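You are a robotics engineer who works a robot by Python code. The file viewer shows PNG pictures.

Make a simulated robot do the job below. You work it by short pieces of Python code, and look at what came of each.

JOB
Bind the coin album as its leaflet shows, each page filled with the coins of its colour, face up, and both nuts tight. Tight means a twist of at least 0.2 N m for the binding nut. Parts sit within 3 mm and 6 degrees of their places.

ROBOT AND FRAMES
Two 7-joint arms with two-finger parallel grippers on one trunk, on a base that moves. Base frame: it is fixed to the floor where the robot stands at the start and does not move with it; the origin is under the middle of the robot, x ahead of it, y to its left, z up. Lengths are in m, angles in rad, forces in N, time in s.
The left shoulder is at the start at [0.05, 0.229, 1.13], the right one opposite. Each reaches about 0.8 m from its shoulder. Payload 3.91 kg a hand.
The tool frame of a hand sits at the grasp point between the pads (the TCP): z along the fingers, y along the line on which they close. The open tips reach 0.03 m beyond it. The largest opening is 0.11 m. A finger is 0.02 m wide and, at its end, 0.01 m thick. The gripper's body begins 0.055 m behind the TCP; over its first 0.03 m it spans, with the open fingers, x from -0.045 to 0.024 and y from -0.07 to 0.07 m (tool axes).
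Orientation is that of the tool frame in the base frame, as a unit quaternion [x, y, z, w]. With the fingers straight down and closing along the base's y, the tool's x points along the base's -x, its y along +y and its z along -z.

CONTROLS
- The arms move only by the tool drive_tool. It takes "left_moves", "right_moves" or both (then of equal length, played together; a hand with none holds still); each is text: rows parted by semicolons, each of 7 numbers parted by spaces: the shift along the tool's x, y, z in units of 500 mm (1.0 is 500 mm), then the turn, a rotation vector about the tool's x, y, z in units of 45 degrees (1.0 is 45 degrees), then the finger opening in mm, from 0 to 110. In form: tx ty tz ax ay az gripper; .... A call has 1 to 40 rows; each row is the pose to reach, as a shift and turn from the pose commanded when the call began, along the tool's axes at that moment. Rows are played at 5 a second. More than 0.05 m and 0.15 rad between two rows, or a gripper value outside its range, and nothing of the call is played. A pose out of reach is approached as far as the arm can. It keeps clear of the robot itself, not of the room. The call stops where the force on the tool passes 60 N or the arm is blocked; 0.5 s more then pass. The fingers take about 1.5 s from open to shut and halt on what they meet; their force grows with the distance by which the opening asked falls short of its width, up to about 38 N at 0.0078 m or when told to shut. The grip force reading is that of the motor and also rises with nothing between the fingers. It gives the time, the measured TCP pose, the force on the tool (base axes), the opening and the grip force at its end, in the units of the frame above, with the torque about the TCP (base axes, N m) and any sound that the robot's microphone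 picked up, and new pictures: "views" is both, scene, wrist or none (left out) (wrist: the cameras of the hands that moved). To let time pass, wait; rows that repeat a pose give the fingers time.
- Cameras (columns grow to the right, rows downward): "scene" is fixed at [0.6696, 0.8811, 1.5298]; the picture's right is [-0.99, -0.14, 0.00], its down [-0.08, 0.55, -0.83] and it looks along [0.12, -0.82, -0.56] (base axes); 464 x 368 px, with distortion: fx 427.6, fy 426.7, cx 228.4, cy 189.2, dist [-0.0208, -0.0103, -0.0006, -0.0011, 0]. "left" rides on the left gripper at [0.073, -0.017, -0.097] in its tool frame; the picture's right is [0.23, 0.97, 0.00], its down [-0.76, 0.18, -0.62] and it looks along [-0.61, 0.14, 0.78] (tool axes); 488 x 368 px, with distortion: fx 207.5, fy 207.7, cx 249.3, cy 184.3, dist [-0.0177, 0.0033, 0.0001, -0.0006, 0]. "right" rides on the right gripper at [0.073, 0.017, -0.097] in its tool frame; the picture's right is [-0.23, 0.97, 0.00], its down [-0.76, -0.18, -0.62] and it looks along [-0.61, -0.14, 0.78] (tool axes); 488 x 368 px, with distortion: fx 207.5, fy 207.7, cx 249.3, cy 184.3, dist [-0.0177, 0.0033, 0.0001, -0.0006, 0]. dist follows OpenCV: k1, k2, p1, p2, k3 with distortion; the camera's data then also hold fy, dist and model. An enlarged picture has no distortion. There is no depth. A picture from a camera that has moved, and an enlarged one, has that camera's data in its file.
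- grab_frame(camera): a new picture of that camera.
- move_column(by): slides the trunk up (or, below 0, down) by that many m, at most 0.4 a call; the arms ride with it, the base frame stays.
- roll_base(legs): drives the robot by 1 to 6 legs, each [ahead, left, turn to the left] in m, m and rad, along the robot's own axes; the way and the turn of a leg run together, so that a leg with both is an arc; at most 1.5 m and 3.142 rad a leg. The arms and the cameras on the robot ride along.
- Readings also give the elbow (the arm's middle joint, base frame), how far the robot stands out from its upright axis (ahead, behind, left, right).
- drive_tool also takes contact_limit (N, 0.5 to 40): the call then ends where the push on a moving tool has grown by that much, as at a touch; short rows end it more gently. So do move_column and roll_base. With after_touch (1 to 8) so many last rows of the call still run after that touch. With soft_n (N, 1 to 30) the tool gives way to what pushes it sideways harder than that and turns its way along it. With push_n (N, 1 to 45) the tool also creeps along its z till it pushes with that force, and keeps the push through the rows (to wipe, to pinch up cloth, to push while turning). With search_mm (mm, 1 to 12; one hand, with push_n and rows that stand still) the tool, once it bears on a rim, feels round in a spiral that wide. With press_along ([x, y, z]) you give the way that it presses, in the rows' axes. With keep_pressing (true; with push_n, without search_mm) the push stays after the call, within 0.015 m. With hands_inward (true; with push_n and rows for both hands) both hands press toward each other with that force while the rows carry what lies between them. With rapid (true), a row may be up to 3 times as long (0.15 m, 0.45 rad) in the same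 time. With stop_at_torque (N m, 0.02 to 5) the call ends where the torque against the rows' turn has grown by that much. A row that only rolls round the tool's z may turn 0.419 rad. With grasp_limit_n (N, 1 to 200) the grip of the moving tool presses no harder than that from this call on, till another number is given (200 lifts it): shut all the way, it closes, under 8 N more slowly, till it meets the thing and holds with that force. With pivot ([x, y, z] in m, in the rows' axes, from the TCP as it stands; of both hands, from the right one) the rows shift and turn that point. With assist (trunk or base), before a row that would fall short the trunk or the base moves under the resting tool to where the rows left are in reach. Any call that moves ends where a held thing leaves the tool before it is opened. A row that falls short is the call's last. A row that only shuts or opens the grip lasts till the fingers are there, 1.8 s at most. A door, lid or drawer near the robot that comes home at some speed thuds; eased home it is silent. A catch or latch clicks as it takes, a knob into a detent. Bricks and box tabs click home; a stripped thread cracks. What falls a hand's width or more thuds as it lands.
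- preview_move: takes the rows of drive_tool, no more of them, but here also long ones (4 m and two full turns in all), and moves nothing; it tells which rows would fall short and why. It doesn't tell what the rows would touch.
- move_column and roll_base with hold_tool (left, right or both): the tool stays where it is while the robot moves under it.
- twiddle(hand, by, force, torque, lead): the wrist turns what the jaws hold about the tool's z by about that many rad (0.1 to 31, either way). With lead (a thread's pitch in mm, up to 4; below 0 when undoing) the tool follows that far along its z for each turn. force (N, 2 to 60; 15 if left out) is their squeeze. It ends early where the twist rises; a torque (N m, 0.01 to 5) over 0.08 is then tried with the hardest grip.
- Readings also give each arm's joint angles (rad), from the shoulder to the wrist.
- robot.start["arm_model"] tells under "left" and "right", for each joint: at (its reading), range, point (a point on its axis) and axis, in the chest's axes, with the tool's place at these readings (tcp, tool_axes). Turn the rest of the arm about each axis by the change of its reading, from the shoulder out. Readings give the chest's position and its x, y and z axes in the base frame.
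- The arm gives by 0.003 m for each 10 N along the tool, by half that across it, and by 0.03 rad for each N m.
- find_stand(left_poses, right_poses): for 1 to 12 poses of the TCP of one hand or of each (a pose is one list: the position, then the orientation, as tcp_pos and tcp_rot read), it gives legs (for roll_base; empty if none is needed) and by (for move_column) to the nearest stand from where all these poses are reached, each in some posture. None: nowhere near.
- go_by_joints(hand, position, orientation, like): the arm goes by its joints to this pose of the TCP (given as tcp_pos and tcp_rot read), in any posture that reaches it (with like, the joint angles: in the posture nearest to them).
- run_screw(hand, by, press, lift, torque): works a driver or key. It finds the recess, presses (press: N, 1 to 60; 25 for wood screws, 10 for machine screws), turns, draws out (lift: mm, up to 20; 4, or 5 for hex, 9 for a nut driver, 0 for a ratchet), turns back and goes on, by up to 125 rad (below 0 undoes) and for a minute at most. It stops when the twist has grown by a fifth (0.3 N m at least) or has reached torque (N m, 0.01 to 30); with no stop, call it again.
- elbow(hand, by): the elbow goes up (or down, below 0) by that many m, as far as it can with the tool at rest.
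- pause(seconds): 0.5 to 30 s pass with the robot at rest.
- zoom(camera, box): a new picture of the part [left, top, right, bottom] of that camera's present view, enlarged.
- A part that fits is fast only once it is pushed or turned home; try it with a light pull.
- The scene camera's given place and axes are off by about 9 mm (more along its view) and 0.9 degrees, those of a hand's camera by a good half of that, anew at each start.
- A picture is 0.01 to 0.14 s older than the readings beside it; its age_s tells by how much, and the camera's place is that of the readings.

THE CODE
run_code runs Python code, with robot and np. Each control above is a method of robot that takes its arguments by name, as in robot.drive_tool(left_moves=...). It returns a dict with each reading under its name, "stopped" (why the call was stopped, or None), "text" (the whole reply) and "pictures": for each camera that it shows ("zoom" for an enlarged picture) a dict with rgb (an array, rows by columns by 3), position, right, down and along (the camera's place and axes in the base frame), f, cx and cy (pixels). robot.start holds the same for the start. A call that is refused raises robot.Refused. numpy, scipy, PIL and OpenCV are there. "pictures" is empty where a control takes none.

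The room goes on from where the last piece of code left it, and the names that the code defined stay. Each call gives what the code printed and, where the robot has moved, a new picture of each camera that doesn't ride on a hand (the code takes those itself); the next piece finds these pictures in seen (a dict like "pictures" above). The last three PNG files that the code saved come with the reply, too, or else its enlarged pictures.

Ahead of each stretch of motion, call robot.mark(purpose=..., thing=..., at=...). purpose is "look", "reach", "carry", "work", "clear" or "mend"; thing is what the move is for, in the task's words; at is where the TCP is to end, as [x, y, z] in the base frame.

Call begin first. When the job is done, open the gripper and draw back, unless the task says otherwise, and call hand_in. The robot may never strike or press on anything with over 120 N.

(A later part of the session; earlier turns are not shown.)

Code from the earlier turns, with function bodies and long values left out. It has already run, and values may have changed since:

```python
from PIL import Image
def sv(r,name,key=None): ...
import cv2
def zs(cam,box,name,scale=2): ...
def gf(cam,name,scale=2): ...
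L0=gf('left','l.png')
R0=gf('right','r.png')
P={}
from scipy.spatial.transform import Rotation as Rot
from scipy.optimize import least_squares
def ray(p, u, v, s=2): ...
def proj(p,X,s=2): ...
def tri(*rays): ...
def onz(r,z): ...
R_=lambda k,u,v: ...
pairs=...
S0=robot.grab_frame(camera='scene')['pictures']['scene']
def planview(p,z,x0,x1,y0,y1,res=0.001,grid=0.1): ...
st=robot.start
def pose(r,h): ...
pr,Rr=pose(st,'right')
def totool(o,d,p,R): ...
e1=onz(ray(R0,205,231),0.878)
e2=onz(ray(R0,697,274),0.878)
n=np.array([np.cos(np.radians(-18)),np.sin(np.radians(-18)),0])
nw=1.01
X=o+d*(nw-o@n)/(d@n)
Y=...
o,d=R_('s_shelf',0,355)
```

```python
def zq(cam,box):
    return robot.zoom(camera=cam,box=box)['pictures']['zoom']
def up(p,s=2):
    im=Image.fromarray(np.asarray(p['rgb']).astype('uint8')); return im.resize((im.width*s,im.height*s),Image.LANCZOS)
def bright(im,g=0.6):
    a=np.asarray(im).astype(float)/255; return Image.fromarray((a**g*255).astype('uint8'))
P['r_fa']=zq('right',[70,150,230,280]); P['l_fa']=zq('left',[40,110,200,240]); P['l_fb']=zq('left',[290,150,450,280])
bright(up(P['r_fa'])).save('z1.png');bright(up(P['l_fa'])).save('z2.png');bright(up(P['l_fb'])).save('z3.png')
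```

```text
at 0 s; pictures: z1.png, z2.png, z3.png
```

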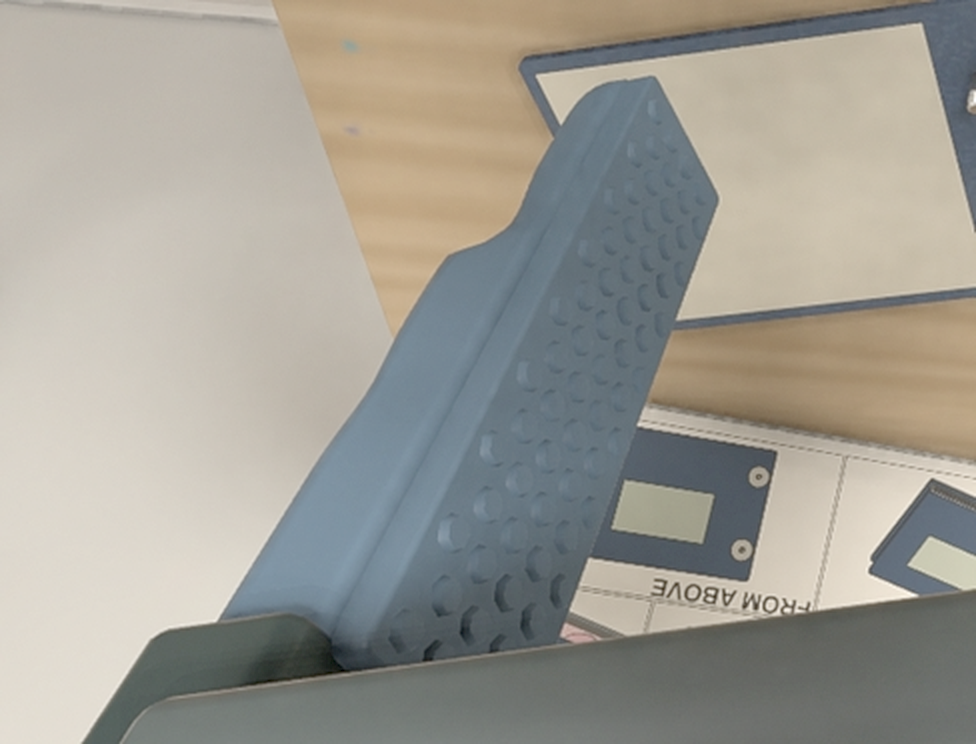

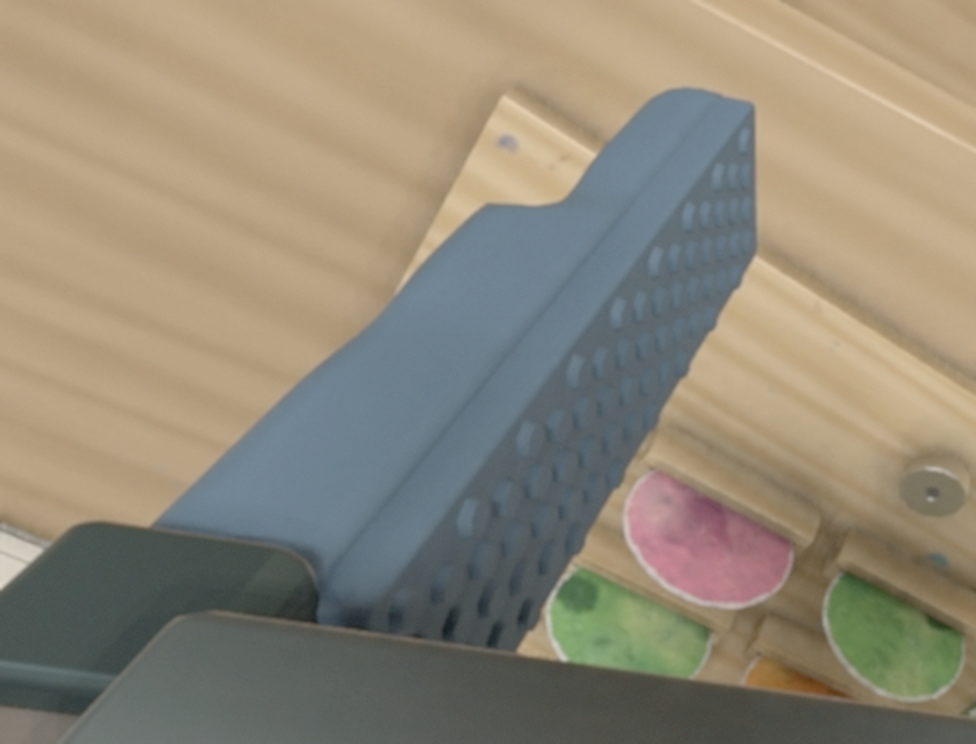

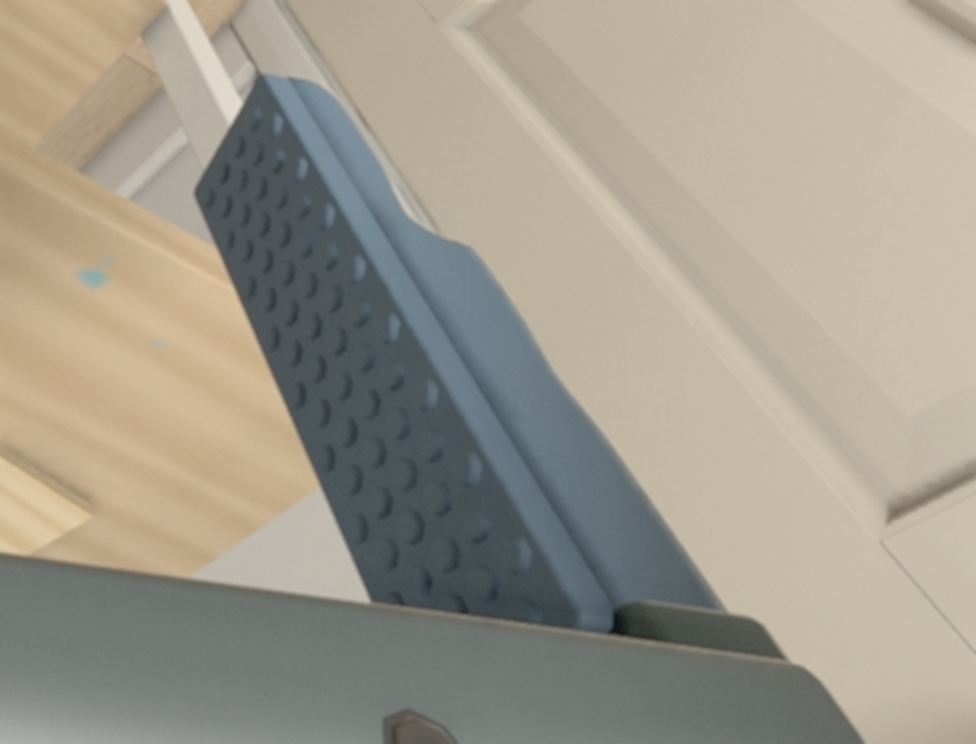

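```python
pl,Rl=pose(st,'left')
def pairfit(ra,rb,w):
    # ra finger at -y, rb at +y: Xb-Xa=(0,w,0)
    (o,da),(_,db)=ra,rb
    A=np.stack([-da,db],1); t,res,_,_=np.linalg.lstsq(A,np.array([0,w,0]),rcond=None)
    return (o+t[0]*da)*1000,(o+t[1]*db)*1000
T=lambda k,u,v,p,R: totool(*R_(k,u,v),p,R)
print('right')
for a,b in [((654,76),(147,103)),((719,199),(135,257)),((372,655),(640,645)),((447,255),(445,205)),((610,82),(225,88))]:
    print(*pairfit(T('r_fa',*a,pr,Rr),T('r_finger',*b,pr,Rr),0.11))
print('left')
for a,b in [((752,103),(262,75)),((757,256),(195,192))]:
    print(*pairfit(T('l_fa',*a,pl,Rl),T('l_fb',*b,pl,Rl),0.11))
for p,pp,RR in((R0,pr,Rr),(L0,pl,Rl)):
    print(RR.inv().apply(p['position']-pp),RR.inv().apply([p['right'],p['down'],p['along']]))
```

```text
right
[ 11.4528 -47.9023  18.7058] [11.6012 62.0975 18.785 ]
[ -7.5281 -47.9359  18.7178] [-7.412  62.0639 18.7988]
[ 11.0374 -48.1192 -54.0357] [ 10.8908  61.8802 -54.2469]
[ 24.1621 -46.4867 -27.2667] [ 24.1109  63.5133 -27.3027]
[ 18.4296 -46.0359   6.3397] [18.1789 63.9633  6.2061]
left
[ 11.4535 -53.9193  25.6076] [11.0207 56.0786 25.3857]
[ -7.8649 -53.7647  25.7382] [-7.7472 56.2351 25.8172]
[ 0.0737  0.0151 -0.0977] [[-0.2276  0.9737 -0.0007]
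 [-0.7605 -0.1782 -0.6243]
 [-0.6081 -0.1417  0.7811]]
[ 0.0727 -0.0158 -0.0942] [[ 0.2261  0.9742  0.0004]
 [-0.7624  0.1773 -0.6224]
 [-0.6063  0.1403  0.7828]]
at 0 s; pictures: none, as the robot has not moved
```

```python
def orth(M):
    U,_,Vt=np.linalg.svd(M); return U@Vt
def camR(p): return orth(np.stack([p['right'],p['down'],p['along']],1))
AM=st['arm_model']
MR={}; MP={'left':np.array([0.0728,-0.0167,-0.0968]),'right':np.array([0.0728,0.0167,-0.0968])}
for h,p in (('left',L0),('right',R0)):
    Rt=orth(np.array(AM[h]['tool_axes']).T); MR[h]=Rt.T@camR(p); print(MR[h].T)
def handpose(p,h):
    R=camR(p)@MR[h].T; return np.array(p['position'])-R@MP[h],R
CAL={'scene':np.zeros(6),'left':np.zeros(6),'right':np.zeros(6)}
def camof(k): return {'s':'scene','l':'left','r':'right'}[k[0]]
def fix(p,cam,cal=None):
    c=CAL[cam] if cal is None else cal
    Rc=camR(p); q=dict(p); q['position']=np.array(p['position'])+Rc@c[:3]
    R2=Rc@Rot.from_rotvec(c[3:6]).as_matrix(); q['right'],q['down'],q['along']=R2.T
    return q
def C(k): return fix(P[k],camof(k))
def RY(k,u,v): return ray(C(k),u,v)
P['r0']=R0;P['l0']=L0;P['s0']=S0
OBS={k:list(v) for k,v in pairs.items()}
# finger observations: (pic,u,v, xsign, y, which)
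FOBS=[('r_fa',654,76,1,-0.055,'tip'),('r_finger',147,103,1,0.055,'tip'),('r_fa',719,199,-1,-0.055,'tip'),('r_finger',135,257,-1,0.055,'tip'),
('r_fa',372,655,1,-0.055,'base'),('r_finger',640,645,1,0.055,'base'),
('l_fa',752,103,1,-0.055,'tip'),('l_fb',262,75,1,0.055,'tip'),('l_fa',757,256,-1,-0.055,'tip'),('l_fb',195,192,-1,0.055,'tip'),
('l_fa',365,610,1,-0.055,'base'),('l_fb',583,622,1,0.055,'base')]
PTS={}; FING=np.array([0.0095,0.029,-0.044]); DP={}
def angres(q,u,v,X):
    o,d=ray(q,u,v); w=X-o; r=np.linalg.norm(w); Rc=camR(q)
    a=Rc.T@w; b=Rc.T@d
    return (a[:2]/a[2]-b[:2]/b[2])*b[2]
def bundle(verbose=True,extra=None):
    global FING
    names=[k for k in OBS if len(OBS[k])>=2]
    X0=[PTS[k] if k in PTS else tri(*[RY(*a[:3]) for a in OBS[k]])[0] for k in names]
    # precompute normalised rays in cam frame
    def nr(k,u,v):
        o,d=ray(P[k],u,v); b=camR(P[k]).T@d; return b
    ob=[(i,a[0],nr(*a[:3]),(a[3] if len(a)>3 else 1.5)) for i,k in enumerate(names) for a in OBS[k]]
    fo=[(a,nr(*a[:3]),handpose(P[a[0]],camof(a[0]))) for a in FOBS]
    pos=np.array([P[k]['position'] for _,k,_,_ in ob]); Rc=np.array([camR(P[k]) for _,k,_,_ in ob]); ci=np.array([['scene','left','right'].index(camof(k)) for _,k,_,_ in ob])
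    B=np.array([b for _,_,b,_ in ob]); pi=np.array([i for i,_,_,_ in ob]); sg=np.array([s/(2*P[k]['f']) for _,k,_,s in ob])
    def f(x):
        cal=x[:18].reshape(3,6); fg=x[18:21]; X=x[21:].reshape(-1,3)
        dR=Rot.from_rotvec(cal[:,3:]).as_matrix()
        w=np.einsum('nji,nj->ni',Rc,X[pi]-pos)-cal[ci,:3]; w=np.einsum('nji,nj->ni',dR[ci],w)
        r=np.linalg.norm(w,axis=1)
        s=np.sqrt(sg**2+np.where(ci>0,(0.0004/r)**2+0.001**2,0))
        res=[((w[:,:2]/w[:,2:]-B[:,:2]/B[:,2:])*B[:,2:]/s[:,None]).ravel()]
        for a,b,(hp,hR) in fo:
            c=['scene','left','right'].index(camof(a[0]))
            Xw=hp+hR@np.array([a[3]*fg[0],a[4],fg[1] if a[5]=='tip' else fg[2]])
            w=dR[c].T@(camR(P[a[0]]).T@(Xw-P[a[0]]['position'])-cal[c,:3])
            res.append((w[:2]/w[2]-b[:2]/b[2])*b[2]/(0.002 if a[5]=='tip' else 0.006))
        res.append((cal/np.array([[.009,.009,.018,.016,.016,.016],[.005,.005,.01,.009,.009,.009],[.005,.005,.01,.009,.009,.009]])).ravel())
        res.append((fg-np.array([0.0095,0.029,-0.044]))/np.array([0.001,0.003,0.01]))
        if extra: res.append(extra(dict(zip(names,X))))
        return np.concatenate(res)
    x0=np.concatenate([CAL['scene'],CAL['left'],CAL['right'],FING,np.ravel(X0)])
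    s=least_squares(f,x0,x_scale=0.001,loss='soft_l1',f_scale=2)
    for i,c in enumerate(['scene','left','right']): CAL[c]=s.x[6*i:6*i+6]
    FING=s.x[18:21]
    for k,X in zip(names,s.x[21:].reshape(-1,3)): PTS[k]=X
    if verbose:
        for c in CAL: print(c,CAL[c][:3]*1000,np.degrees(CAL[c][3:]))
        print('fing',FING*1000,'cost',s.cost,len(s.fun))
        for k in names: print(k,PTS[k],tri(*[RY(*a[:3]) for a in OBS[k]])[1])
    return s
# left gripper tip seen by the scene camera is used as a check later
s=bundle()
print(proj(C('s_grip'),[pl+Rl.apply([a*0.01,0.065,0.03]) for a in(-1,1)]))
```

```text
[[ 0.2264  0.974   0.0003]
 [-0.7611  0.1771 -0.624 ]
 [-0.6078  0.1411  0.7814]]
[[-0.2275  0.9738 -0.0004]
 [-0.7606 -0.178  -0.6243]
 [-0.608  -0.1417  0.7812]]
scene [-1.7509  2.5647  0.6671] [ 0.1768 -1.3011 -0.2613]
left [-0.9386 -1.6529  4.2066] [-0.0581  0.0892 -0.1021]
right [-7.6742 -2.1459  7.7705] [ 0.0901 -0.1898  0.0165]
fing [  9.4716  27.1979 -45.739 ] cost 6.683994947853777 107
paper_near_post [ 0.4817 -0.2346  0.8656] [0.1, 0.1]
paper_far_post [ 0.6286 -0.2461  0.8666] [0.2, 0.2]
paper_near_out [ 0.4684 -0.4023  0.8656] [0.0, 0.0]
post_near_top [ 0.5117 -0.2188  0.8913] [0.0, 0.0]
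post_far_top [ 0.6014 -0.226   0.8916] [0.3, 0.3]
spot [ 0.4661 -0.2441  0.8607] [0.1, 0.1]
spot2 [0.5302 0.0049 0.8611] [0.1, 0.1]
spot3 [0.5923 0.0598 0.8708] [0.2, 0.3, 0.1]
nut1 [0.7003 0.2046 0.8834] [0.4, 0.4]
nut2 [0.7898 0.3867 0.883 ] [0.3, 0.3]
spot4 [0.7364 0.2411 0.8716] [0.3, 0.3]
spot5 [0.7486 0.2086 0.8719] [0.2, 0.2]
greenbot [0.7705 0.271  0.8733] [0.4, 0.4]
pinkbot [0.7897 0.3062 0.8729] [0.4, 0.4]
orangebot [0.8091 0.3411 0.8727] [0.2, 0.2]
[[738.8048 706.7224]
 [793.1067 711.838 ]]
at 0 s; pictures: none, as the robot has not moved
```

```python
ZT=0.8608; ZB=0.8715
e1=onz(RY('r0',205,231),ZT); e2=onz(RY('r0',697,274),ZT); print(e1,e2,np.degrees(np.arctan2(*(e2-e1)[[1,0]])))
for k,uv in [('s_grip',(624,341)),('s_grip',(440,745)),('r_cover',(560,22)),('r_cover',(970,63)),('r_cover',(560,14)),('s_rack',(925,100)),('s_rack',(640,745))]:
    X=onz(RY(k,*uv),ZT); u=(e2-e1)/np.linalg.norm(e2-e1); nT=np.array([u[1],-u[0],0]); print(k,X,X@nT)
print('nT',nT,e1@nT)
for nm,k,uv in [('near_spine','r_cover',(769,203)),('far_spine','r_cover',(852,620)),('near_out','r_cover',(78,297)),('far_out','s_cover',(212,172)),('near_spine','s_cover',(793,616)),('far_spine','s_cover',(142,537)),('near_out','s_cover',(789,233))]:
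    X=onz(RY(k,*uv),0.866); print(nm,X,X@nT-e1@nT)
for uv in [(289,523),(647,567)]: print('postbase',onz(RY('s_cover',*uv),0.866))
# pages: plane through bottom near corner, direction from rack
c1=onz(RY('s_rack',733,270),ZB); c2=onz(RY('s_rack',300,745),ZB); c3=onz(RY('s_rack',320,92),ZB)
lat=(c2-c1)/np.linalg.norm(c2-c1); dep=np.array([lat[1],-lat[0],0]); print('rack',c1,lat,dep,np.degrees(np.arctan2(dep[1],dep[0])),(c3-c1)/np.linalg.norm(c3-c1))
RK=np.stack([dep,lat,[0,0,1]],1)
rk=lambda X:(RK.T@(np.array(X)-c1))*1000
def onpl(r,X,n):
    o,d=r; return o+d*((X-o)@n)/(d@n)
PG={'green':[(798,419),(800,183),(496,38),(779,231),(781,369)],'pink':[(748,467),(746,232),(438,73),(724,275),(728,414)],'orange':[(696,518),(688,276),(375,111),(667,324),(674,464)],
'sheet1':[(642,572),(621,332),(309,154),(604,377),(617,517)],'sheet2':[(580,630),(552,388),(240,196),(538,432),(557,573)],'cover':[(522,697),(484,440),(158,224),(467,485),(493,635)]}
for k,v in PG.items():
    b=onz(RY('s_pages',*v[0]),ZB); print(k,rk(b),*[rk(onpl(RY('s_pages',*uv),b,lat)).round(1) for uv in v[1:]])
print('nuts',rk(PTS['nut1']),rk(PTS['nut2']))
```

```text
[ 0.3361 -0.4603  0.8608] [0.5055 0.0451 0.8608] 71.46077830443046
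s_grip [ 0.3408 -0.4628  0.8608] 0.47030823496145013
s_grip [0.5256 0.0828 0.8608] 0.4720024503870426
r_cover [ 0.4145 -0.2404  0.8608] 0.46942343207149667
r_cover [ 0.451  -0.1361  0.8608] 0.4708671310195246
r_cover [ 0.4124 -0.2397  0.8608] 0.46718333956316244
s_rack [ 0.4471 -0.1475  0.8608] 0.4708422095018459
s_rack [0.6215 0.3771 0.8608] 0.4693081325015577
nT [ 0.9481 -0.318   0.    ] 0.46496160945019205
near_spine [ 0.4771 -0.1992  0.866 ] 0.05071581484184706
far_spine [ 0.6393 -0.2132  0.866 ] 0.2089548541484677
near_out [ 0.4606 -0.406   0.866 ] 0.10078723982016913
far_out [ 0.6226 -0.4213  0.866 ] 0.25931434471175396
near_spine [ 0.4776 -0.2005  0.866 ] 0.051555850820820814
far_spine [ 0.6382 -0.2142  0.866 ] 0.20824584233944587
near_out [ 0.4612 -0.4075  0.866 ] 0.10190054401398774
postbase [ 0.6011 -0.2268  0.866 ]
postbase [ 0.5119 -0.2187  0.866 ]
rack [0.5762 0.0612 0.8715] [0.4759 0.8795 0.    ] [ 0.8795 -0.4759  0.    ] -28.415455852596846 [ 0.8765 -0.4814  0.    ]
green [ 71.9498 276.8549   0.    ] [ 70.  276.9 154.7] [268.1 276.9 153.7] [ 82.7 276.9 119.3] [ 82.6 276.9  28.8]
pink [ 72.253  317.0138   0.    ] [ 69.4 317.  153. ] [268.2 317.  154.2] [ 83.3 317.  120.1] [ 84.  317.   29.5]
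orange [ 72.1285 356.8168   0.    ] [ 69.1 356.8 155.7] [270.  356.8 153.2] [ 83.2 356.8 119.7] [ 84.3 356.8  29.1]
sheet1 [ 71.6151 396.0864   0.    ] [ 72.4 396.1 151.2] [272.4 396.1 150. ] [ 85.  396.1 117.5] [ 84.9 396.1  28.3]
sheet2 [ 72.5223 436.6951   0.    ] [ 72.5 436.7 151.6] [271.1 436.7 151.5] [ 84.3 436.7 118.8] [ 83.3 436.7  30.7]
cover [ 68.8273 476.8396   0.    ] [ 68.5 476.8 159. ] [273.8 476.8 160.6] [ 83.4 476.8 123.7] [ 82.1 476.8  31.3]
nuts [ 40.9744 185.1162  11.9247] [ 33.0272 387.8932  11.5217]
at 0 s; pictures: none, as the robot has not moved
```

```python
def rect(p,O,ex,ey,x0,x1,y0,y1,res=0.0002,grid=0.01,g=1.0,lab=2):
    # picture of plane O+x*ex+y*ey ; x right, y up
    xs=np.arange(x0,x1,res); ys=np.arange(y1,y0,-res)
    X,Y=np.meshgrid(xs,ys)
    pts=np.array(O)+X.reshape(-1,1)*np.array(ex)+Y.reshape(-1,1)*np.array(ey)
    uv=proj(p,pts,1)
    uv[((pts-np.array(p['position']))@np.array(p['along']))<0.01]=-5
    im=cv2.remap(np.asarray(p['rgb']).astype('uint8'),uv[:,0].reshape(X.shape).astype('float32'),uv[:,1].reshape(X.shape).astype('float32'),cv2.INTER_CUBIC)
    if g!=1: im=((im/255.)**g*255).astype('uint8')
    if grid:
        ov=im.copy()
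        for i in range(int(np.ceil(x0/grid)),int(np.floor(x1/grid))+1):
            c=int(round((i*grid-x0)/res)); cv2.line(ov,(c,0),(c,im.shape[0]),(0,255,255),1)
        for i in range(int(np.ceil(y0/grid)),int(np.floor(y1/grid))+1):
            r=int(round((y1-i*grid)/res)); cv2.line(ov,(0,r),(im.shape[1],r),(0,255,255),1)
        im=cv2.addWeighted(im,0.7,ov,0.3,0)
        for i in range(int(np.ceil(x0/grid)),int(np.floor(x1/grid))+1):
            if i%lab==0: cv2.putText(im,'%d'%round(i*grid*1000),(int(round((i*grid-x0)/res))+1,11),0,0.38,(255,255,0))
        for i in range(int(np.ceil(y0/grid)),int(np.floor(y1/grid))+1):
            if i%lab==0: cv2.putText(im,'%d'%round(i*grid*1000),(1,int(round((y1-i*grid)/res))-1),0,0.38,(255,255,0))
    return im
P['s_coins']=zq('scene',[185,170,300,260])
# holder bottom front corners in scene zoom
for nm,uv in dict(A1l=(738,548),A1r=(857,428),B1l=(583,693),B1r=(714,563),A2l=(549,459),A2r=(671,344),A3l=(371,376),A3r=(497,268),A4l=(207,298),A4r=(334,198)).items():
    X=onz(RY('s_coins',*uv),ZB); print(nm,rk(X).round(1))
b=onz(RY('s_coins',738,548),ZB)
print('holder top',rk(onpl(RY('s_coins',738,505),b,dep)),'back',rk(onz(RY('s_coins',702,484),ZB+0.016)))
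UP=np.array([0,0,1.])
d0=rk(b)[0]/1000+0.006
Image.fromarray(rect(C('s_coins'),c1+dep*d0,-lat,UP,-0.26,0.0,-0.01,0.08,0.00025)).save('a.png')
Image.fromarray(rect(C('r_rack'),c1+dep*d0,-lat,UP,-0.26,0.0,-0.01,0.08,0.00025)).save('b.png')
Image.fromarray(rect(C('l_rack'),c1+dep*d0,-lat,UP,-0.26,0.0,-0.01,0.08,0.00025)).save('c.png')
```

```text
A1l [88.1 81.7  0. ]
A1r [89.8 11.   0. ]
B1l [ 88.7 161.1   0. ]
B1r [90.  91.7  0. ]
A2l [156.6  80.9   0. ]
A2r [159.5   9.2   0. ]
A3l [225.4  80.5   0. ]
A3r [228.3   8.7   0. ]
A4l [293.7  79.4   0. ]
A4r [296.5   8.7   0. ]
holder top [88.0812 83.4446 17.3819] back [102.6209  80.1222  16.    ]
at 0 s; pictures: a.png, b.png, c.png
```

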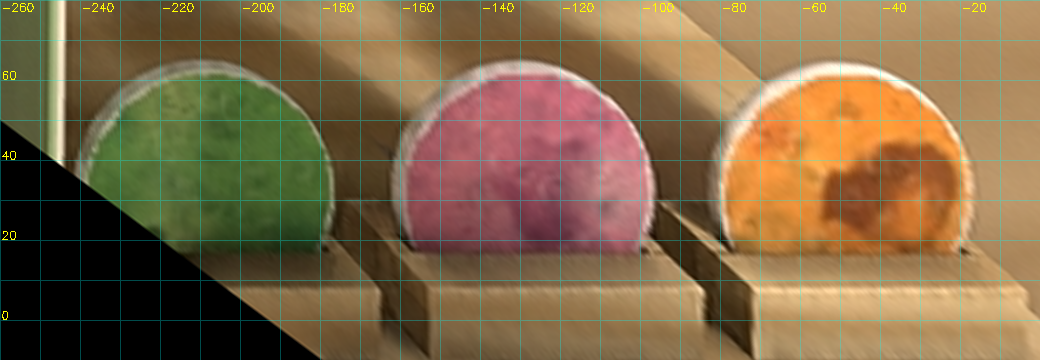

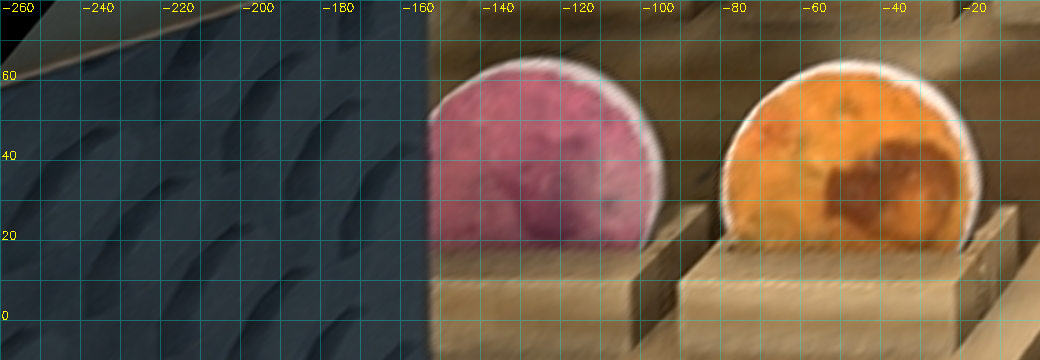

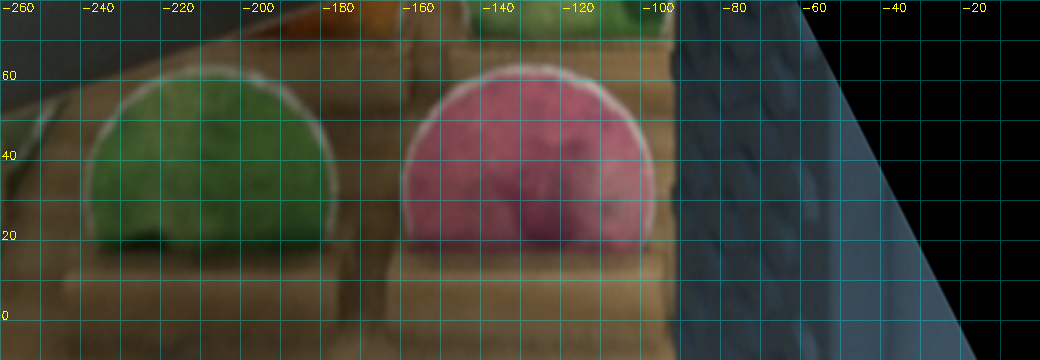

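```python
P['r_floor']=zq('right',[150,0,330,135]); bright(up(P['r_floor']),0.7).save('z1.png')
P['l_floor']=zq('left',[120,0,340,165]); bright(up(P['l_floor']),0.7).save('z2.png')
Image.fromarray(rect(C('s_grip'),pl+Rl.apply([0,0.03,0]),Rl.apply([1,0,0]),Rl.apply([0,0,-1]),-0.09,0.06,-0.06,0.28,0.0005,g=0.5)).save('z3.png')
for z in (0,0.1,0.2,0.3): print(z,onz(RY('r0',450,12),z),onz(RY('r0',505,0),z))
print('legs',onz(RY('r0',388,135),0),onz(RY('r0',388,135),0)@nT,onz(RY('r0',783,175),0),onz(RY('r0',783,175),0)@nT)
```

```text
0 [ 0.174  -0.2252  0.    ] [ 0.1829 -0.0933  0.    ]
0.1 [ 0.1803 -0.2172  0.1   ] [ 0.1886 -0.0956  0.1   ]
0.2 [ 0.1866 -0.2093  0.2   ] [ 0.1942 -0.0979  0.2   ]
0.3 [ 0.193  -0.2013  0.3   ] [ 0.1998 -0.1002  0.3   ]
legs [ 0.3831 -0.4694  0.    ] 0.512482403602032 [0.7401 0.6114 0.    ] 0.5072590781965914
at 0 s; pictures: z1.png, z2.png, z3.png
```

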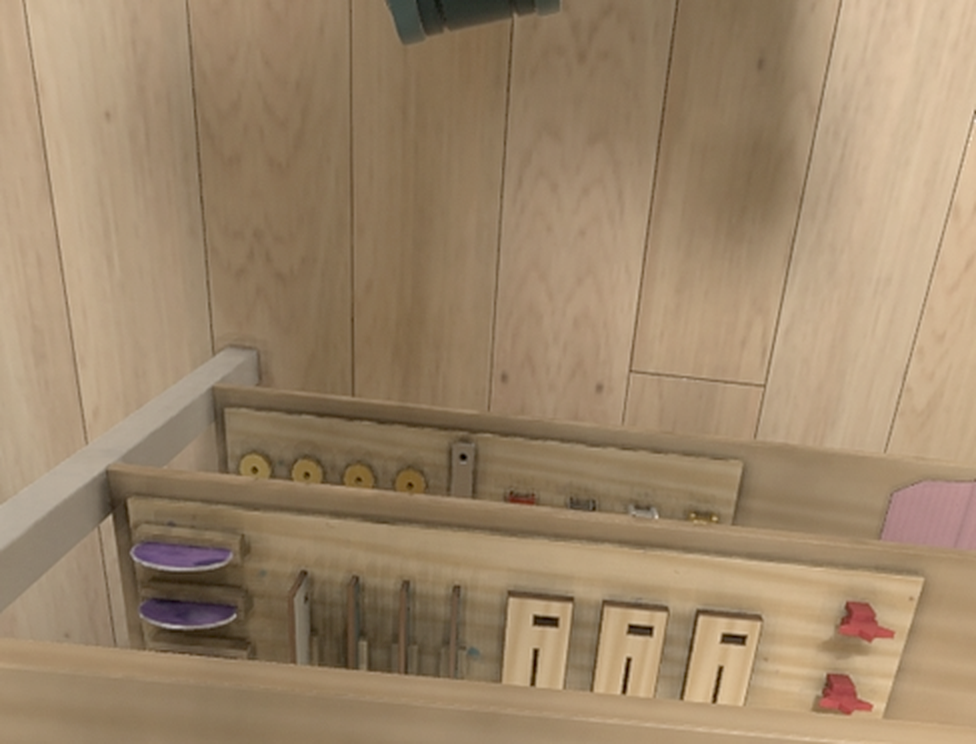

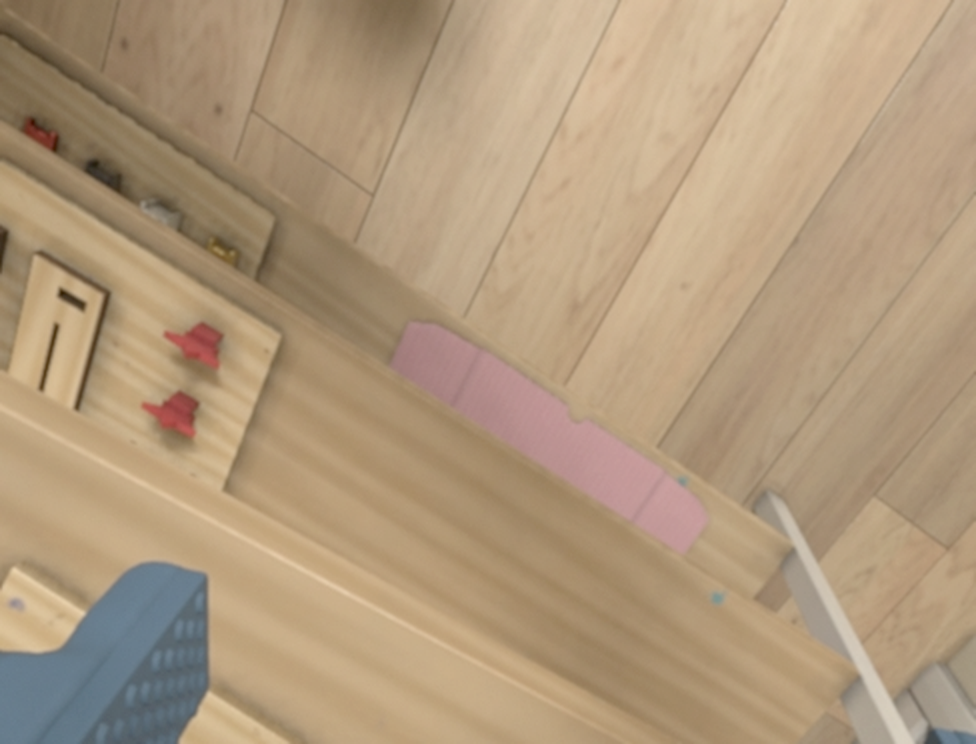

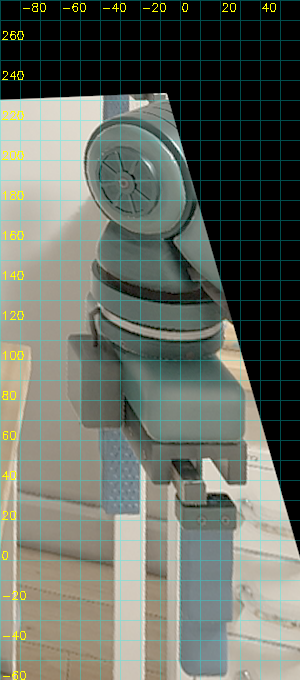

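```python
def fk(h,q,full=False):
    m=AM[h]; R=np.eye(3); t=np.zeros(3); pts=[]; axs=[]
    for i in range(7):
        a=np.array(m['axis'][i]); a=a/np.linalg.norm(a); p=np.array(m['point'][i])
        pts.append(R@p+t); axs.append(R@a)
        Ri=cv2.Rodrigues(a*(q[i]-m['at'][i]))[0]
        t=t+R@(p-Ri@p); R=R@Ri
    p=R@np.array(m['tcp'])+t; Rt=R@orth(np.array(m['tool_axes']).T)
    return (p,Rt,np.array(pts),np.array(axs)) if full else (p,Rt)
def tochest(p,R,B):
    Rz=Rot.from_euler('z',B[2]).as_matrix(); return Rz.T@(p-np.array([B[0],B[1],B[3]])),Rz.T@R
def fromchest(p,B): return (Rot.from_euler('z',B[2]).as_matrix()@np.atleast_2d(p).T).T+np.array([B[0],B[1],B[3]])
def ik(h,p,R,B,q0,it=60,center=0.15):
    p,R=tochest(p,R,B); rg=np.array(AM[h]['range']); q=np.array(q0,float); mid=rg.mean(1); hw=(rg[:,1]-rg[:,0])/2
    for k in range(it):
        pp,RR,pts,axs=fk(h,q,True)
        e=np.concatenate([p-pp,0.3*cv2.Rodrigues(R@RR.T)[0].ravel()])
        J=np.vstack([np.cross(axs,pp-pts).T,0.3*axs.T])
        Jp=J.T@np.linalg.inv(J@J.T+1e-4*np.eye(6))
        dq=Jp@e
        if k<it-8: dq+=(np.eye(7)-Jp@J)@(-center*((q-mid)/hw)**5*2)
        n=np.abs(dq).max()
        if n>0.3: dq*=0.3/n
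        q=np.clip(q+dq,rg[:,0],rg[:,1])
    pp,RR,pts,_=fk(h,q,True)
    err=np.linalg.norm(p-pp)+0.3*np.linalg.norm(cv2.Rodrigues(R@RR.T)[0])
    return q,err,np.minimum(q-rg[:,0],rg[:,1]-q),fromchest(pts,B)
def frame(z,x):
    z=np.array(z,float);z/=np.linalg.norm(z);x=np.array(x,float);x=x-z*(x@z);x/=np.linalg.norm(x);return np.stack([x,np.cross(z,x),z],1)
hd=lambda a:np.array([np.cos(np.radians(a)),np.sin(np.radians(a)),0])
sd=lambda a:np.sin(np.radians(a)); cd=lambda a:np.cos(np.radians(a))
RP=lambda d,l,z:c1+dep*d/1000+lat*l/1000+UP*z/1000
uT=np.array([-nT[1],nT[0],0])
def pitched(hv,ph): return frame(hv*cd(ph)-UP*sd(ph),hv*sd(ph)+UP*cd(ph))
def coinplace(upv,ph): return frame(-UP*cd(ph)-upv*sd(ph),upv*cd(ph)-UP*sd(ph))
Aa=hd(-94.7); Ab=hd(-4.7); PN=np.array([0.5118,-0.2187,0.866])
AP=lambda a,b,z:PN+Aa*(a-12.5)/1000+Ab*(b-30)/1000+UP*z/1000   # page coordinates on the album
def keyposes(uph=150):
    K=[]
    for l in (276,475): K.append(('left','page%d'%l,RP(72,l,110),pitched(dep,20)))
    for d,l in ((95,48),(95,208),(301,48),(301,208)):
        R=pitched(dep,42); K.append(('left','coin%d_%d'%(d,l),RP(d,l,31)-R[:,2]*0.024,R))
    for a,b in ((70,40),(150,40),(150,110),(70,110)):
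        R=coinplace(hd(uph),28); K.append(('left','pock%d_%d'%(a,b),AP(a,b,12)-R[:,2]*0.024,R))
    K.append(('left','hand_l',AP(0,110,130),frame(Aa*cd(20)-Ab*sd(20),Ab)))
    for sgn in (1,-1):
        K.append(('right','hand_r%d'%sgn,AP(25,-10,130),frame(nT,sgn*uT)))
        K.append(('right','place_r%d'%sgn,AP(25,-10,20),frame(nT,sgn*uT)))
    return K
def bestik(h,p,R,B,n=6):
    rs=np.random.RandomState(0); rg=np.array(AM[h]['range']); best=None
    for i in range(n):
        q0=AM[h]['at'] if i==0 else rs.uniform(rg[:,0]*0.7,rg[:,1]*0.7)
        r=ik(h,p,R,B,q0,40); sc=r[2].min()-100*r[1]
        if best is None or sc>best[0]: best=(sc,)+r
    return best[1:]
def Bof(nb,ub,hdg,z=1.13):
    p=nT*nb+uT*ub; return np.array([p[0],p[1],np.radians(hdg),z])
B=Bof(0.15,0.06,-30)
for h,nm,p,R in keyposes():
    q,e,m,pts=bestik(h,p,R,B); print(nm,'%.4f'%e,q.round(2),'m %.2f j%d'%(m.min(),m.argmin()+1),'elb',pts[3].round(2),'sw %.2f'%np.linalg.norm(pts[5]-pts[1]))
```

```text
page276 0.0000 [ 1.16  2.   -1.6   2.05  2.22  0.11  2.49] m 0.46 j4 elb [0.37 0.48 1.17] sw 0.35
page475 0.0000 [-0.28  1.02  0.9   1.19 -1.37  0.97 -0.97] m 0.87 j1 elb [0.43 0.43 0.98] sw 0.53
coin95_48 0.0000 [ 0.69  1.46 -1.04  2.45  0.44 -1.06 -1.84] m 0.06 j4 elb [0.51 0.43 1.1 ] sw 0.24
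coin95_208 0.0000 [ 0.27  1.95 -0.87  2.15  0.37 -0.3  -1.67] m 0.36 j4 elb [0.45 0.44 1.23] sw 0.32
coin301_48 0.0000 [ 1.35  0.99 -1.53  1.67  0.74 -0.87 -2.12] m 0.84 j4 elb [0.6  0.31 1.09] sw 0.44
coin301_208 0.0000 [ 1.45  1.2  -1.68  1.42  1.2  -0.56 -2.66] m 0.34 j7 elb [0.57 0.36 1.11] sw 0.49
pock70_40 0.0000 [ 1.68  0.02 -1.87  1.72 -2.    1.34 -1.33] m 0.42 j2 elb [0.58 0.02 1.16] sw 0.43
pock150_40 0.0000 [ 1.61 -0.2  -1.82  1.34 -1.98  1.34 -1.5 ] m 0.20 j2 elb [ 0.54 -0.04  1.14] sw 0.50
pock150_110 0.0000 [ 1.58 -0.14 -1.8   1.19 -1.97  1.26 -1.7 ] m 0.26 j2 elb [ 0.55 -0.02  1.13] sw 0.53
pock70_110 0.0000 [ 1.64  0.11 -1.85  1.59 -2.01  1.28 -1.55] m 0.52 j2 elb [0.6  0.04 1.15] sw 0.46
hand_l 0.0000 [ 1.29  0.78 -1.61  1.67  0.1   0.59 -0.39] m 0.84 j4 elb [0.62 0.25 1.06] sw 0.44
hand_r1 0.0000 [ 0.04  0.3  -0.88  2.45  2.32  1.03 -0.78] m 0.07 j4 elb [ 0.07 -0.29  0.83] sw 0.25
place_r1 0.0000 [-0.18  0.33 -0.81  2.17  1.95  0.72 -0.37] m 0.34 j4 elb [ 0.01 -0.27  0.83] sw 0.32
hand_r-1 0.0000 [-0.12  0.15 -0.76  2.45  2.36  0.87  2.17] m 0.07 j4 elb [ 0.05 -0.23  0.82] sw 0.25
place_r-1 0.0000 [-0.45 -0.01 -0.52  2.17  2.07  0.31  2.39] m 0.34 j4 elb [-0.01 -0.14  0.84] sw 0.32
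at 0 s; pictures: none, as the robot has not moved
```

```python
import itertools,time
K=[k for k in keyposes(150) if not k[1].endswith('-1')]
W=np.array([p-R[:,2]*0.19 for h,n_,p,R in K]); sg=np.array([1 if k[0]=='left' else -1 for k in K])
res=[]
for nb,ub,hdg,z in itertools.product(np.arange(0.02,0.19,0.02),np.arange(-0.06,0.2,0.02),range(-45,-5,5),(1.08,1.13,1.18,1.23,1.28)):
    B=Bof(nb,ub,hdg,z); S=fromchest(np.stack([np.full(len(K),0.05),0.229*sg,0*sg],1),B)
    d=np.linalg.norm(W-S,axis=1); res.append((min(d.min()-0.24,0.605-d.max()),nb,ub,hdg,z,d.min(),d.max()))
res.sort(reverse=True)
for r in res[:12]: print(np.round(r,3))
for z in (1.13,1.18,1.23):
    print([np.round(r,3) for r in res if r[4]==z][:3])
```

```text
[  0.056   0.14    0.1   -45.      1.28    0.299   0.549]
[  0.055   0.18    0.08  -35.      1.28    0.295   0.548]
[  0.053   0.16    0.08  -40.      1.28    0.298   0.552]
[  0.051   0.1     0.1   -45.      1.23    0.291   0.554]
[  0.05    0.12    0.06  -30.      1.18    0.291   0.555]
[  0.049   0.12    0.08  -40.      1.23    0.289   0.55 ]
[  0.049   0.16    0.08  -45.      1.28    0.289   0.556]
[  0.048   0.14    0.06  -35.      1.23    0.288   0.557]
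[  0.048   0.16    0.1   -40.      1.28    0.297   0.557]
[  0.047   0.14    0.06  -30.      1.23    0.302   0.558]
[  0.047   0.16    0.1   -45.      1.28    0.287   0.539]
[  0.047   0.08    0.08  -40.      1.18    0.295   0.558]
[array([  0.044,   0.1  ,   0.06 , -30.   ,   1.13 ,   0.284,   0.56 ]), array([  0.042,   0.08 ,   0.06 , -35.   ,   1.13 ,   0.294,   0.563]), array([  0.042,   0.06 ,   0.08 , -40.   ,   1.13 ,   0.295,   0.563])]
[array([  0.05 ,   0.12 ,   0.06 , -30.   ,   1.18 ,   0.291,   0.555]), array([  0.047,   0.08 ,   0.08 , -40.   ,   1.18 ,   0.295,   0.558]), array([  0.043,   0.1  ,   0.06 , -35.   ,   1.18 ,   0.294,   0.562])]
[array([  0.051,   0.1  ,   0.1  , -45.   ,   1.23 ,   0.291,   0.554]), array([  0.049,   0.12 ,   0.08 , -40.   ,   1.23 ,   0.289,   0.55 ]), array([  0.048,   0.14 ,   0.06 , -35.   ,   1.23 ,   0.288,   0.557])]
at 0 s; pictures: none, as the robot has not moved
```

```python
print('white leg',onz(RY('r0',260,60),0),onz(RY('r0',245,20),0))
from scipy.spatial.transform import Slerp
def rv(R): return Rot.from_matrix(R).as_rotvec()
def mat(v): return Rot.from_rotvec(v).as_matrix()
def swingtwist(R0_,R1_,roll=None):
    # returns function s->R : swing z along the shortest arc, twist about z; roll picks the sign of the twist
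    z0,z1=R0_[:,2],R1_[:,2]; ax=np.cross(z0,z1); n=np.linalg.norm(ax); sw=ax/n*np.arctan2(n,z0@z1) if n>1e-9 else np.zeros(3)
    M=(mat(sw)@R0_).T@R1_; tw=np.arctan2(M[1,0],M[0,0])
    if roll is not None and np.sign(tw)!=np.sign(roll): tw+=2*np.pi*np.sign(roll)
    return (lambda s: mat(sw*s)@R0_@mat([0,0,tw*s])),sw,tw
def simseg(h,q,B,p1,R1,roll=None,n=14,center=0.05):
    p0,R0_=fk(h,q); p0=fromchest(p0,B)[0]; R0_=mat([0,0,B[2]])@R0_
    f,sw,tw=swingtwist(R0_,R1,roll); mm=9; ee=0;q6=9
    for s in np.linspace(0,1,n+1)[1:]:
        q,e,m,pts=ik(h,p0+(p1-p0)*s,f(s),B,q,14,center); ee=max(ee,e)
        if m.min()<mm: mm=m.min(); j=m.argmin()+1
    return q,'tw %4d err %.3f marg %.2f j%d q %s elb %s'%(np.degrees(tw),ee,mm,j,q.round(2),pts[3].round(2))
B=Bof(0.12,0.06,-30,1.18)
KP={k[1]:k[2:] for k in keyposes(150)}
for roll in (1,-1):
    print('LEFT first roll',roll)
    q,t=simseg('left',np.array(AM['left']['at']),B,*KP['page276'],roll); print(' page',t)
    q,t=simseg('left',q,B,*KP['hand_l']); print(' hand',t)
    qc,t=simseg('left',q,B,*KP['coin95_208']); print(' coin',t)
    for uph in (90,120,150,180,210):
        for r2 in (1,-1):
            R=coinplace(hd(uph),28)
            q,t=simseg('left',qc,B,AP(150,110,12)-R[:,2]*0.024,R,r2); print('   pock',uph,t)
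for sgn in (1,-1):
    q,t=simseg('right',np.array(AM['right']['at']),B,*KP['hand_r%d'%sgn]); print('RIGHT',sgn,t)
    q,t=simseg('right',q,B,*KP['place_r%d'%sgn]); print('   ',t)
```

```text
white leg [ 0.1505 -0.7177  0.    ] [ 0.0725 -0.7084  0.    ]
LEFT first roll 1
 page tw  178 err 0.583 marg 0.00 j7 q [-0.76  2.38 -0.65  2.36 -2.86  1.37 -3.  ] elb [0.54 0.3  1.32]
 hand tw    5 err 0.365 marg 0.00 j5 q [-1.15  2.2   1.44  1.98 -2.86 -0.5  -3.  ] elb [0.57 0.31 1.26]
 coin tw   54 err 0.501 marg 0.00 j5 q [-0.78  2.44 -0.46  2.24 -2.86  0.91 -3.  ] elb [0.55 0.28 1.33]
   pock 90 tw  301 err 1.293 marg 0.00 j2 q [-1.15  2.57  0.99  1.48 -1.45  0.51 -2.86] elb [0.58 0.2  1.28]
   pock 90 tw  -58 err 0.448 marg 0.00 j2 q [-1.15  2.57  0.99  1.48 -1.45  0.51 -2.86] elb [0.58 0.2  1.28]
   pock 120 tw  270 err 1.027 marg 0.00 j2 q [-1.15  2.57  1.02  1.6  -1.95  0.73 -1.87] elb [0.58 0.2  1.28]
   pock 120 tw  -89 err 0.479 marg 0.00 j1 q [-1.15  2.57  1.02  1.6  -1.95  0.74 -1.87] elb [0.58 0.2  1.28]
   pock 150 tw  242 err 1.139 marg 0.00 j2 q [-1.15  2.57  1.06  1.62 -1.99  1.05 -1.27] elb [0.58 0.2  1.28]
   pock 150 tw -117 err 0.547 marg 0.00 j2 q [-1.15  2.57  1.07  1.62 -1.99  1.05 -1.27] elb [0.58 0.2  1.28]
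   pock 180 tw  217 err 1.125 marg 0.00 j2 q [-1.15  2.57  1.09  1.55 -1.83  1.28 -0.81] elb [0.58 0.2  1.28]
   pock 180 tw -142 err 0.621 marg 0.00 j1 q [-1.15  2.57  1.1   1.55 -1.84  1.28 -0.82] elb [0.58 0.2  1.28]
   pock 210 tw  192 err 1.099 marg 0.00 j2 q [-1.15  2.57  1.11  1.4  -1.6   1.41 -0.45] elb [0.58 0.2  1.28]
   pock 210 tw -167 err 0.677 marg 0.00 j1 q [-1.15  2.57  1.11  1.4  -1.6   1.41 -0.45] elb [0.58 0.2  1.28]
LEFT first roll -1
 page tw -181 err 0.000 marg 0.12 j6 q [ 1.96  1.96 -2.27  1.91 -2.39  0.11  0.59] elb [0.36 0.49 1.13]
 hand tw  -71 err 0.000 marg 0.12 j5 q [ 1.57  0.59 -2.2   1.45 -2.39 -0.86  2.27] elb [0.6  0.2  1.17]
 coin tw   50 err 0.639 marg 0.00 j3 q [ 0.06  1.76 -0.68  2.   -2.81  0.33  1.41] elb [0.46 0.45 1.23]
   pock 90 tw  230 err 0.054 marg 0.00 j7 q [ 1.39  0.04 -1.67  1.03 -1.66  0.9  -3.  ] elb [0.55 0.03 1.12]
   pock 90 tw -129 err 0.000 marg 0.11 j7 q [ 0.98 -0.09 -0.87  1.03 -2.36  1.31  2.89] elb [0.5  0.02 1.02]
   pock 120 tw  205 err 0.000 marg 0.24 j5 q [ 1.4  -0.01 -1.71  1.13 -2.    1.   -2.38] elb [0.54 0.02 1.13]
   pock 120 tw -154 err 0.129 marg 0.00 j5 q [ 0.74 -0.32 -0.54  1.16 -2.86  1.43  3.  ] elb [ 0.42 -0.01  0.98]
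   pock 150 tw  181 err 0.000 marg 0.19 j5 q [ 1.43 -0.17 -1.78  1.   -2.07  1.19 -1.81] elb [ 0.51 -0.02  1.13]
   pock 150 tw -178 err 0.380 marg 0.00 j5 q [ 0.58 -0.4  -0.54  1.34 -2.86  1.43  3.  ] elb [ 0.37 -0.01  0.95]
   pock 180 tw  157 err 0.025 marg 0.00 j2 q [ 1.4  -0.4  -1.8   0.58 -2.02  1.37 -1.5 ] elb [ 0.46 -0.06  1.13]
   pock 180 tw -202 err 0.562 marg 0.00 j5 q [ 0.34 -0.4  -0.51  1.53 -2.86  1.33  3.  ] elb [0.32 0.02 0.92]
   pock 210 tw  131 err 0.287 marg 0.00 j2 q [ 1.35 -0.4  -1.79  0.04 -1.99  1.52 -1.28] elb [ 0.45 -0.06  1.11]
   pock 210 tw -228 err 0.725 marg 0.00 j5 q [-0.04 -0.4  -0.43  1.72 -2.86  1.15  3.  ] elb [0.23 0.08 0.9 ]
RIGHT 1 tw   78 err 0.061 marg 0.00 j4 q [ 1.96 -0.27 -2.57  2.27 -2.86  1.93  1.33] elb [ 0.35 -0.26  1.28]
    tw   -5 err 0.151 marg 0.00 j3 q [ 1.61 -0.32 -2.57  1.99 -2.86  1.97  1.36] elb [ 0.37 -0.26  1.17]
RIGHT -1 tw -101 err 0.062 marg 0.00 j4 q [ 1.96 -0.27 -2.57  2.27 -2.86  1.93 -1.81] elb [ 0.35 -0.26  1.28]
    tw   -5 err 0.151 marg 0.00 j3 q [ 1.61 -0.32 -2.57  2.   -2.86  1.97 -1.78] elb [ 0.37 -0.26  1.17]
at 0 s; pictures: none, as the robot has not moved
```

```python
def swivel(h,pts):
    S,E,Wp=pts[1],pts[3],pts[5]; a=(Wp-S)/np.linalg.norm(Wp-S)
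    dn=-UP-a*(-UP@a); dn/=np.linalg.norm(dn); out=np.cross(a,dn)*(1 if h=='left' else -1)
    e=E-S; return np.arctan2(e@out,e@dn)
def iks(h,p,R,B,psi,branch=1):
    pc,Rc=tochest(p,R,B); Wc=pc-Rc[:,2]*0.19
    def f(x):
        _,_,pts,_=fk(h,np.r_[x,0,0,0],True); d=swivel(h,pts)-np.radians(psi)
        return np.r_[pts[5]-Wc,0.2*np.arctan2(np.sin(d),np.cos(d))]
    s=least_squares(f,[0.2+psi/90,0.5,-0.2-psi/75,1.8],xtol=1e-5,ftol=1e-6)
    x=s.x; best=None
    for q5 in (-2.3,-0.8,0.8,2.3):
      for q7 in (-2,0,2):
        g=lambda y: cv2.Rodrigues(fk(h,np.r_[x,y])[1].T@Rc)[0].ravel()
        t=least_squares(g,[q5,0.8,q7],xtol=1e-5,ftol=1e-6)
        if t.cost<1e-7: best=t.x;break
      if best is not None: break
    w=lambda a:(a+np.pi)%(2*np.pi)-np.pi
    y=w(best)
    if np.sign(y[1])!=branch: y=w(np.array([y[0]+np.pi,-y[1],y[2]+np.pi]))
    q=np.r_[x,y]; return q,np.sqrt(2*s.cost),fromchest(fk(h,q,True)[2],B)
print('start swivels',[np.degrees(swivel(h,fk(h,AM[h]['at'],True)[2])) for h in('left','right')])
def under(hv,ph): R=pitched(hv,ph); return R@mat([0,0,np.pi])
def table(h,nm,p,R,psis=(30,60,90,120),br=1):
    for psi in psis:
        q,e,pts=iks(h,p,R,B,psi,br); print(nm,psi,'%.3f'%e,q.round(2),'elb',pts[3].round(2))
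B=Bof(0.12,0.06,-30,1.18)
for l in (276,475): table('left','page%d'%l,RP(72,l,115),under(dep,30),(45,70,95))
for k in ('coin95_48','coin95_208','coin301_48','coin301_208'): table('left',k,*KP[k],(45,70,95))
for uph in (150,180):
  for a,b in ((70,40),(150,110)):
    R=coinplace(hd(uph),28); table('left','pock%d_%d'%(a,uph),AP(a,b,12)-R[:,2]*0.024,R,(70,95))
table('left','hand',AP(0,115,130),frame(Aa*cd(30)-Ab*sd(30),-Ab),(45,70,95))
for k in ('hand_r1','place_r1'): table('right',k,*KP[k],(10,35,60,85))
```

```text
start swivels [np.float64(77.59315094113774), np.float64(85.67439303718749)]
page276 45 0.000 [-0.31  0.74  0.72  1.92 -2.05  0.99  2.9 ] elb [0.36 0.41 0.97]
page276 70 0.000 [ 2.47  2.14 -2.4   1.92 -1.95  0.66  3.1 ] elb [0.35 0.47 1.05]
page276 95 0.000 [ 1.83  1.91 -2.08  1.92 -1.96  0.32 -2.89] elb [0.37 0.49 1.15]
page475 45 0.000 [-0.02  1.06  0.67  1.02 -1.56  1.04  2.21] elb [0.44 0.42 1.04]
page475 70 0.000 [ 2.84  1.91 -2.6   1.02 -1.15  0.83  2.15] elb [0.43 0.45 1.09]
page475 95 0.000 [-0.77  1.41  0.61  1.02 -0.62  0.66  1.95] elb [0.43 0.47 1.14]
coin95_48 45 0.000 [-0.11  0.69 -0.03  2.28 -2.79  1.24  0.5 ] elb [0.38 0.37 0.94]
coin95_48 70 0.000 [-0.01  1.07 -0.31  2.28 -2.78  1.1   0.91] elb [0.44 0.42 1.03]
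coin95_48 95 0.000 [ 0.84  1.37 -1.32  2.28 -2.84  0.96  1.35] elb [0.5  0.42 1.13]
coin95_208 45 0.000 [-0.25  0.68  0.47  2.   -2.33  1.11 -0.04] elb [0.36 0.39 0.95]
coin95_208 70 0.000 [ 2.67  2.13 -2.74  2.   -2.27  0.83  0.26] elb [0.38 0.45 1.03]
coin95_208 95 0.000 [ 2.23  1.8  -2.58  2.   -2.34  0.55  0.65] elb [0.41 0.47 1.13]
coin301_48 45 0.000 [ 0.65  0.6  -0.48  1.47 -2.68  1.05  0.42] elb [0.52 0.25 0.98]
coin301_48 70 0.000 [ 0.9   0.81 -0.98  1.47 -2.53  0.9   0.72] elb [0.56 0.29 1.05]
coin301_48 95 0.000 [ 1.32  0.89 -1.63  1.47 -2.43  0.71  1.05] elb [0.58 0.29 1.13]
coin301_208 45 0.000 [ 0.64  0.75 -0.27  1.19 -2.33  0.92 -0.05] elb [0.53 0.29 1.01]
coin301_208 70 0.000 [ 0.82  0.96 -0.77  1.19 -2.11  0.72  0.15] elb [0.54 0.33 1.06]
coin301_208 95 0.000 [ 1.22  1.06 -1.48  1.19 -1.91  0.49  0.34] elb [0.56 0.34 1.12]
pock70_150 70 0.000 [ 1.15  0.08 -1.47  1.59 -2.48  1.59 -1.69] elb [0.54 0.05 1.05]
pock70_150 95 0.000 [ 1.45  0.06 -1.8   1.59 -2.2   1.36 -1.47] elb [0.56 0.04 1.14]
pock150_150 70 0.000 [ 1.22 -0.17 -1.42  1.   -2.42  1.36 -1.95] elb [ 0.5  -0.01  1.08]
pock150_150 95 0.000 [ 1.43 -0.17 -1.77  1.   -2.08  1.2  -1.81] elb [ 0.51 -0.02  1.13]
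pock70_180 70 0.000 [ 1.17 -0.09 -1.48  1.37 -2.45  1.78 -1.25] elb [0.51 0.01 1.06]
pock70_180 95 0.000 [ 1.44 -0.11 -1.8   1.37 -2.09  1.57 -1.07] elb [ 0.53 -0.01  1.14]
pock150_180 70 0.000 [ 1.26 -0.43 -1.42  0.57 -2.45  1.47 -1.58] elb [ 0.44 -0.07  1.1 ]
pock150_180 95 0.000 [ 1.4  -0.43 -1.78  0.57 -2.04  1.37 -1.5 ] elb [ 0.45 -0.07  1.13]
hand 45 0.000 [ 0.75  0.41 -0.7   1.25 -0.89  1.2  -3.03] elb [0.53 0.18 0.98]
hand 70 0.000 [ 0.98  0.56 -1.16  1.25 -0.43  1.04  3.03] elb [0.56 0.21 1.03]
hand 95 0.000 [ 1.27  0.6  -1.68  1.25  0.08  1.    2.73] elb [0.59 0.2  1.1 ]
hand_r1 10 0.000 [-0.05  0.24 -0.77  2.26  2.26  0.8  -0.7 ] elb [ 0.03 -0.26  0.88]
hand_r1 35 0.000 [ 0.28  0.48 -1.09  2.26  2.25  1.11 -0.39] elb [ 0.07 -0.36  0.91]
hand_r1 60 0.000 [ 0.72  0.58 -1.51  2.26  2.34  1.41 -0.11] elb [ 0.14 -0.43  0.98]
hand_r1 85 0.000 [ 1.17  0.52 -1.95  2.26  2.51  1.68  0.19] elb [ 0.21 -0.45  1.06]
place_r1 10 0.000 [-0.13  0.29 -0.79  1.95  1.8   0.64 -0.15] elb [ 0.   -0.26  0.88]
place_r1 35 0.000 [ 0.19  0.49 -1.16  1.95  1.94  0.99 -0.  ] elb [ 0.05 -0.35  0.9 ]
place_r1 60 0.000 [ 0.59  0.55 -1.62  1.95  2.1   1.32  0.17] elb [ 0.12 -0.41  0.95]
place_r1 85 0.000 [ 0.98  0.45 -2.07  1.95  2.32  1.61  0.39] elb [ 0.2  -0.43  1.01]
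at 0 s; pictures: none, as the robot has not moved
```

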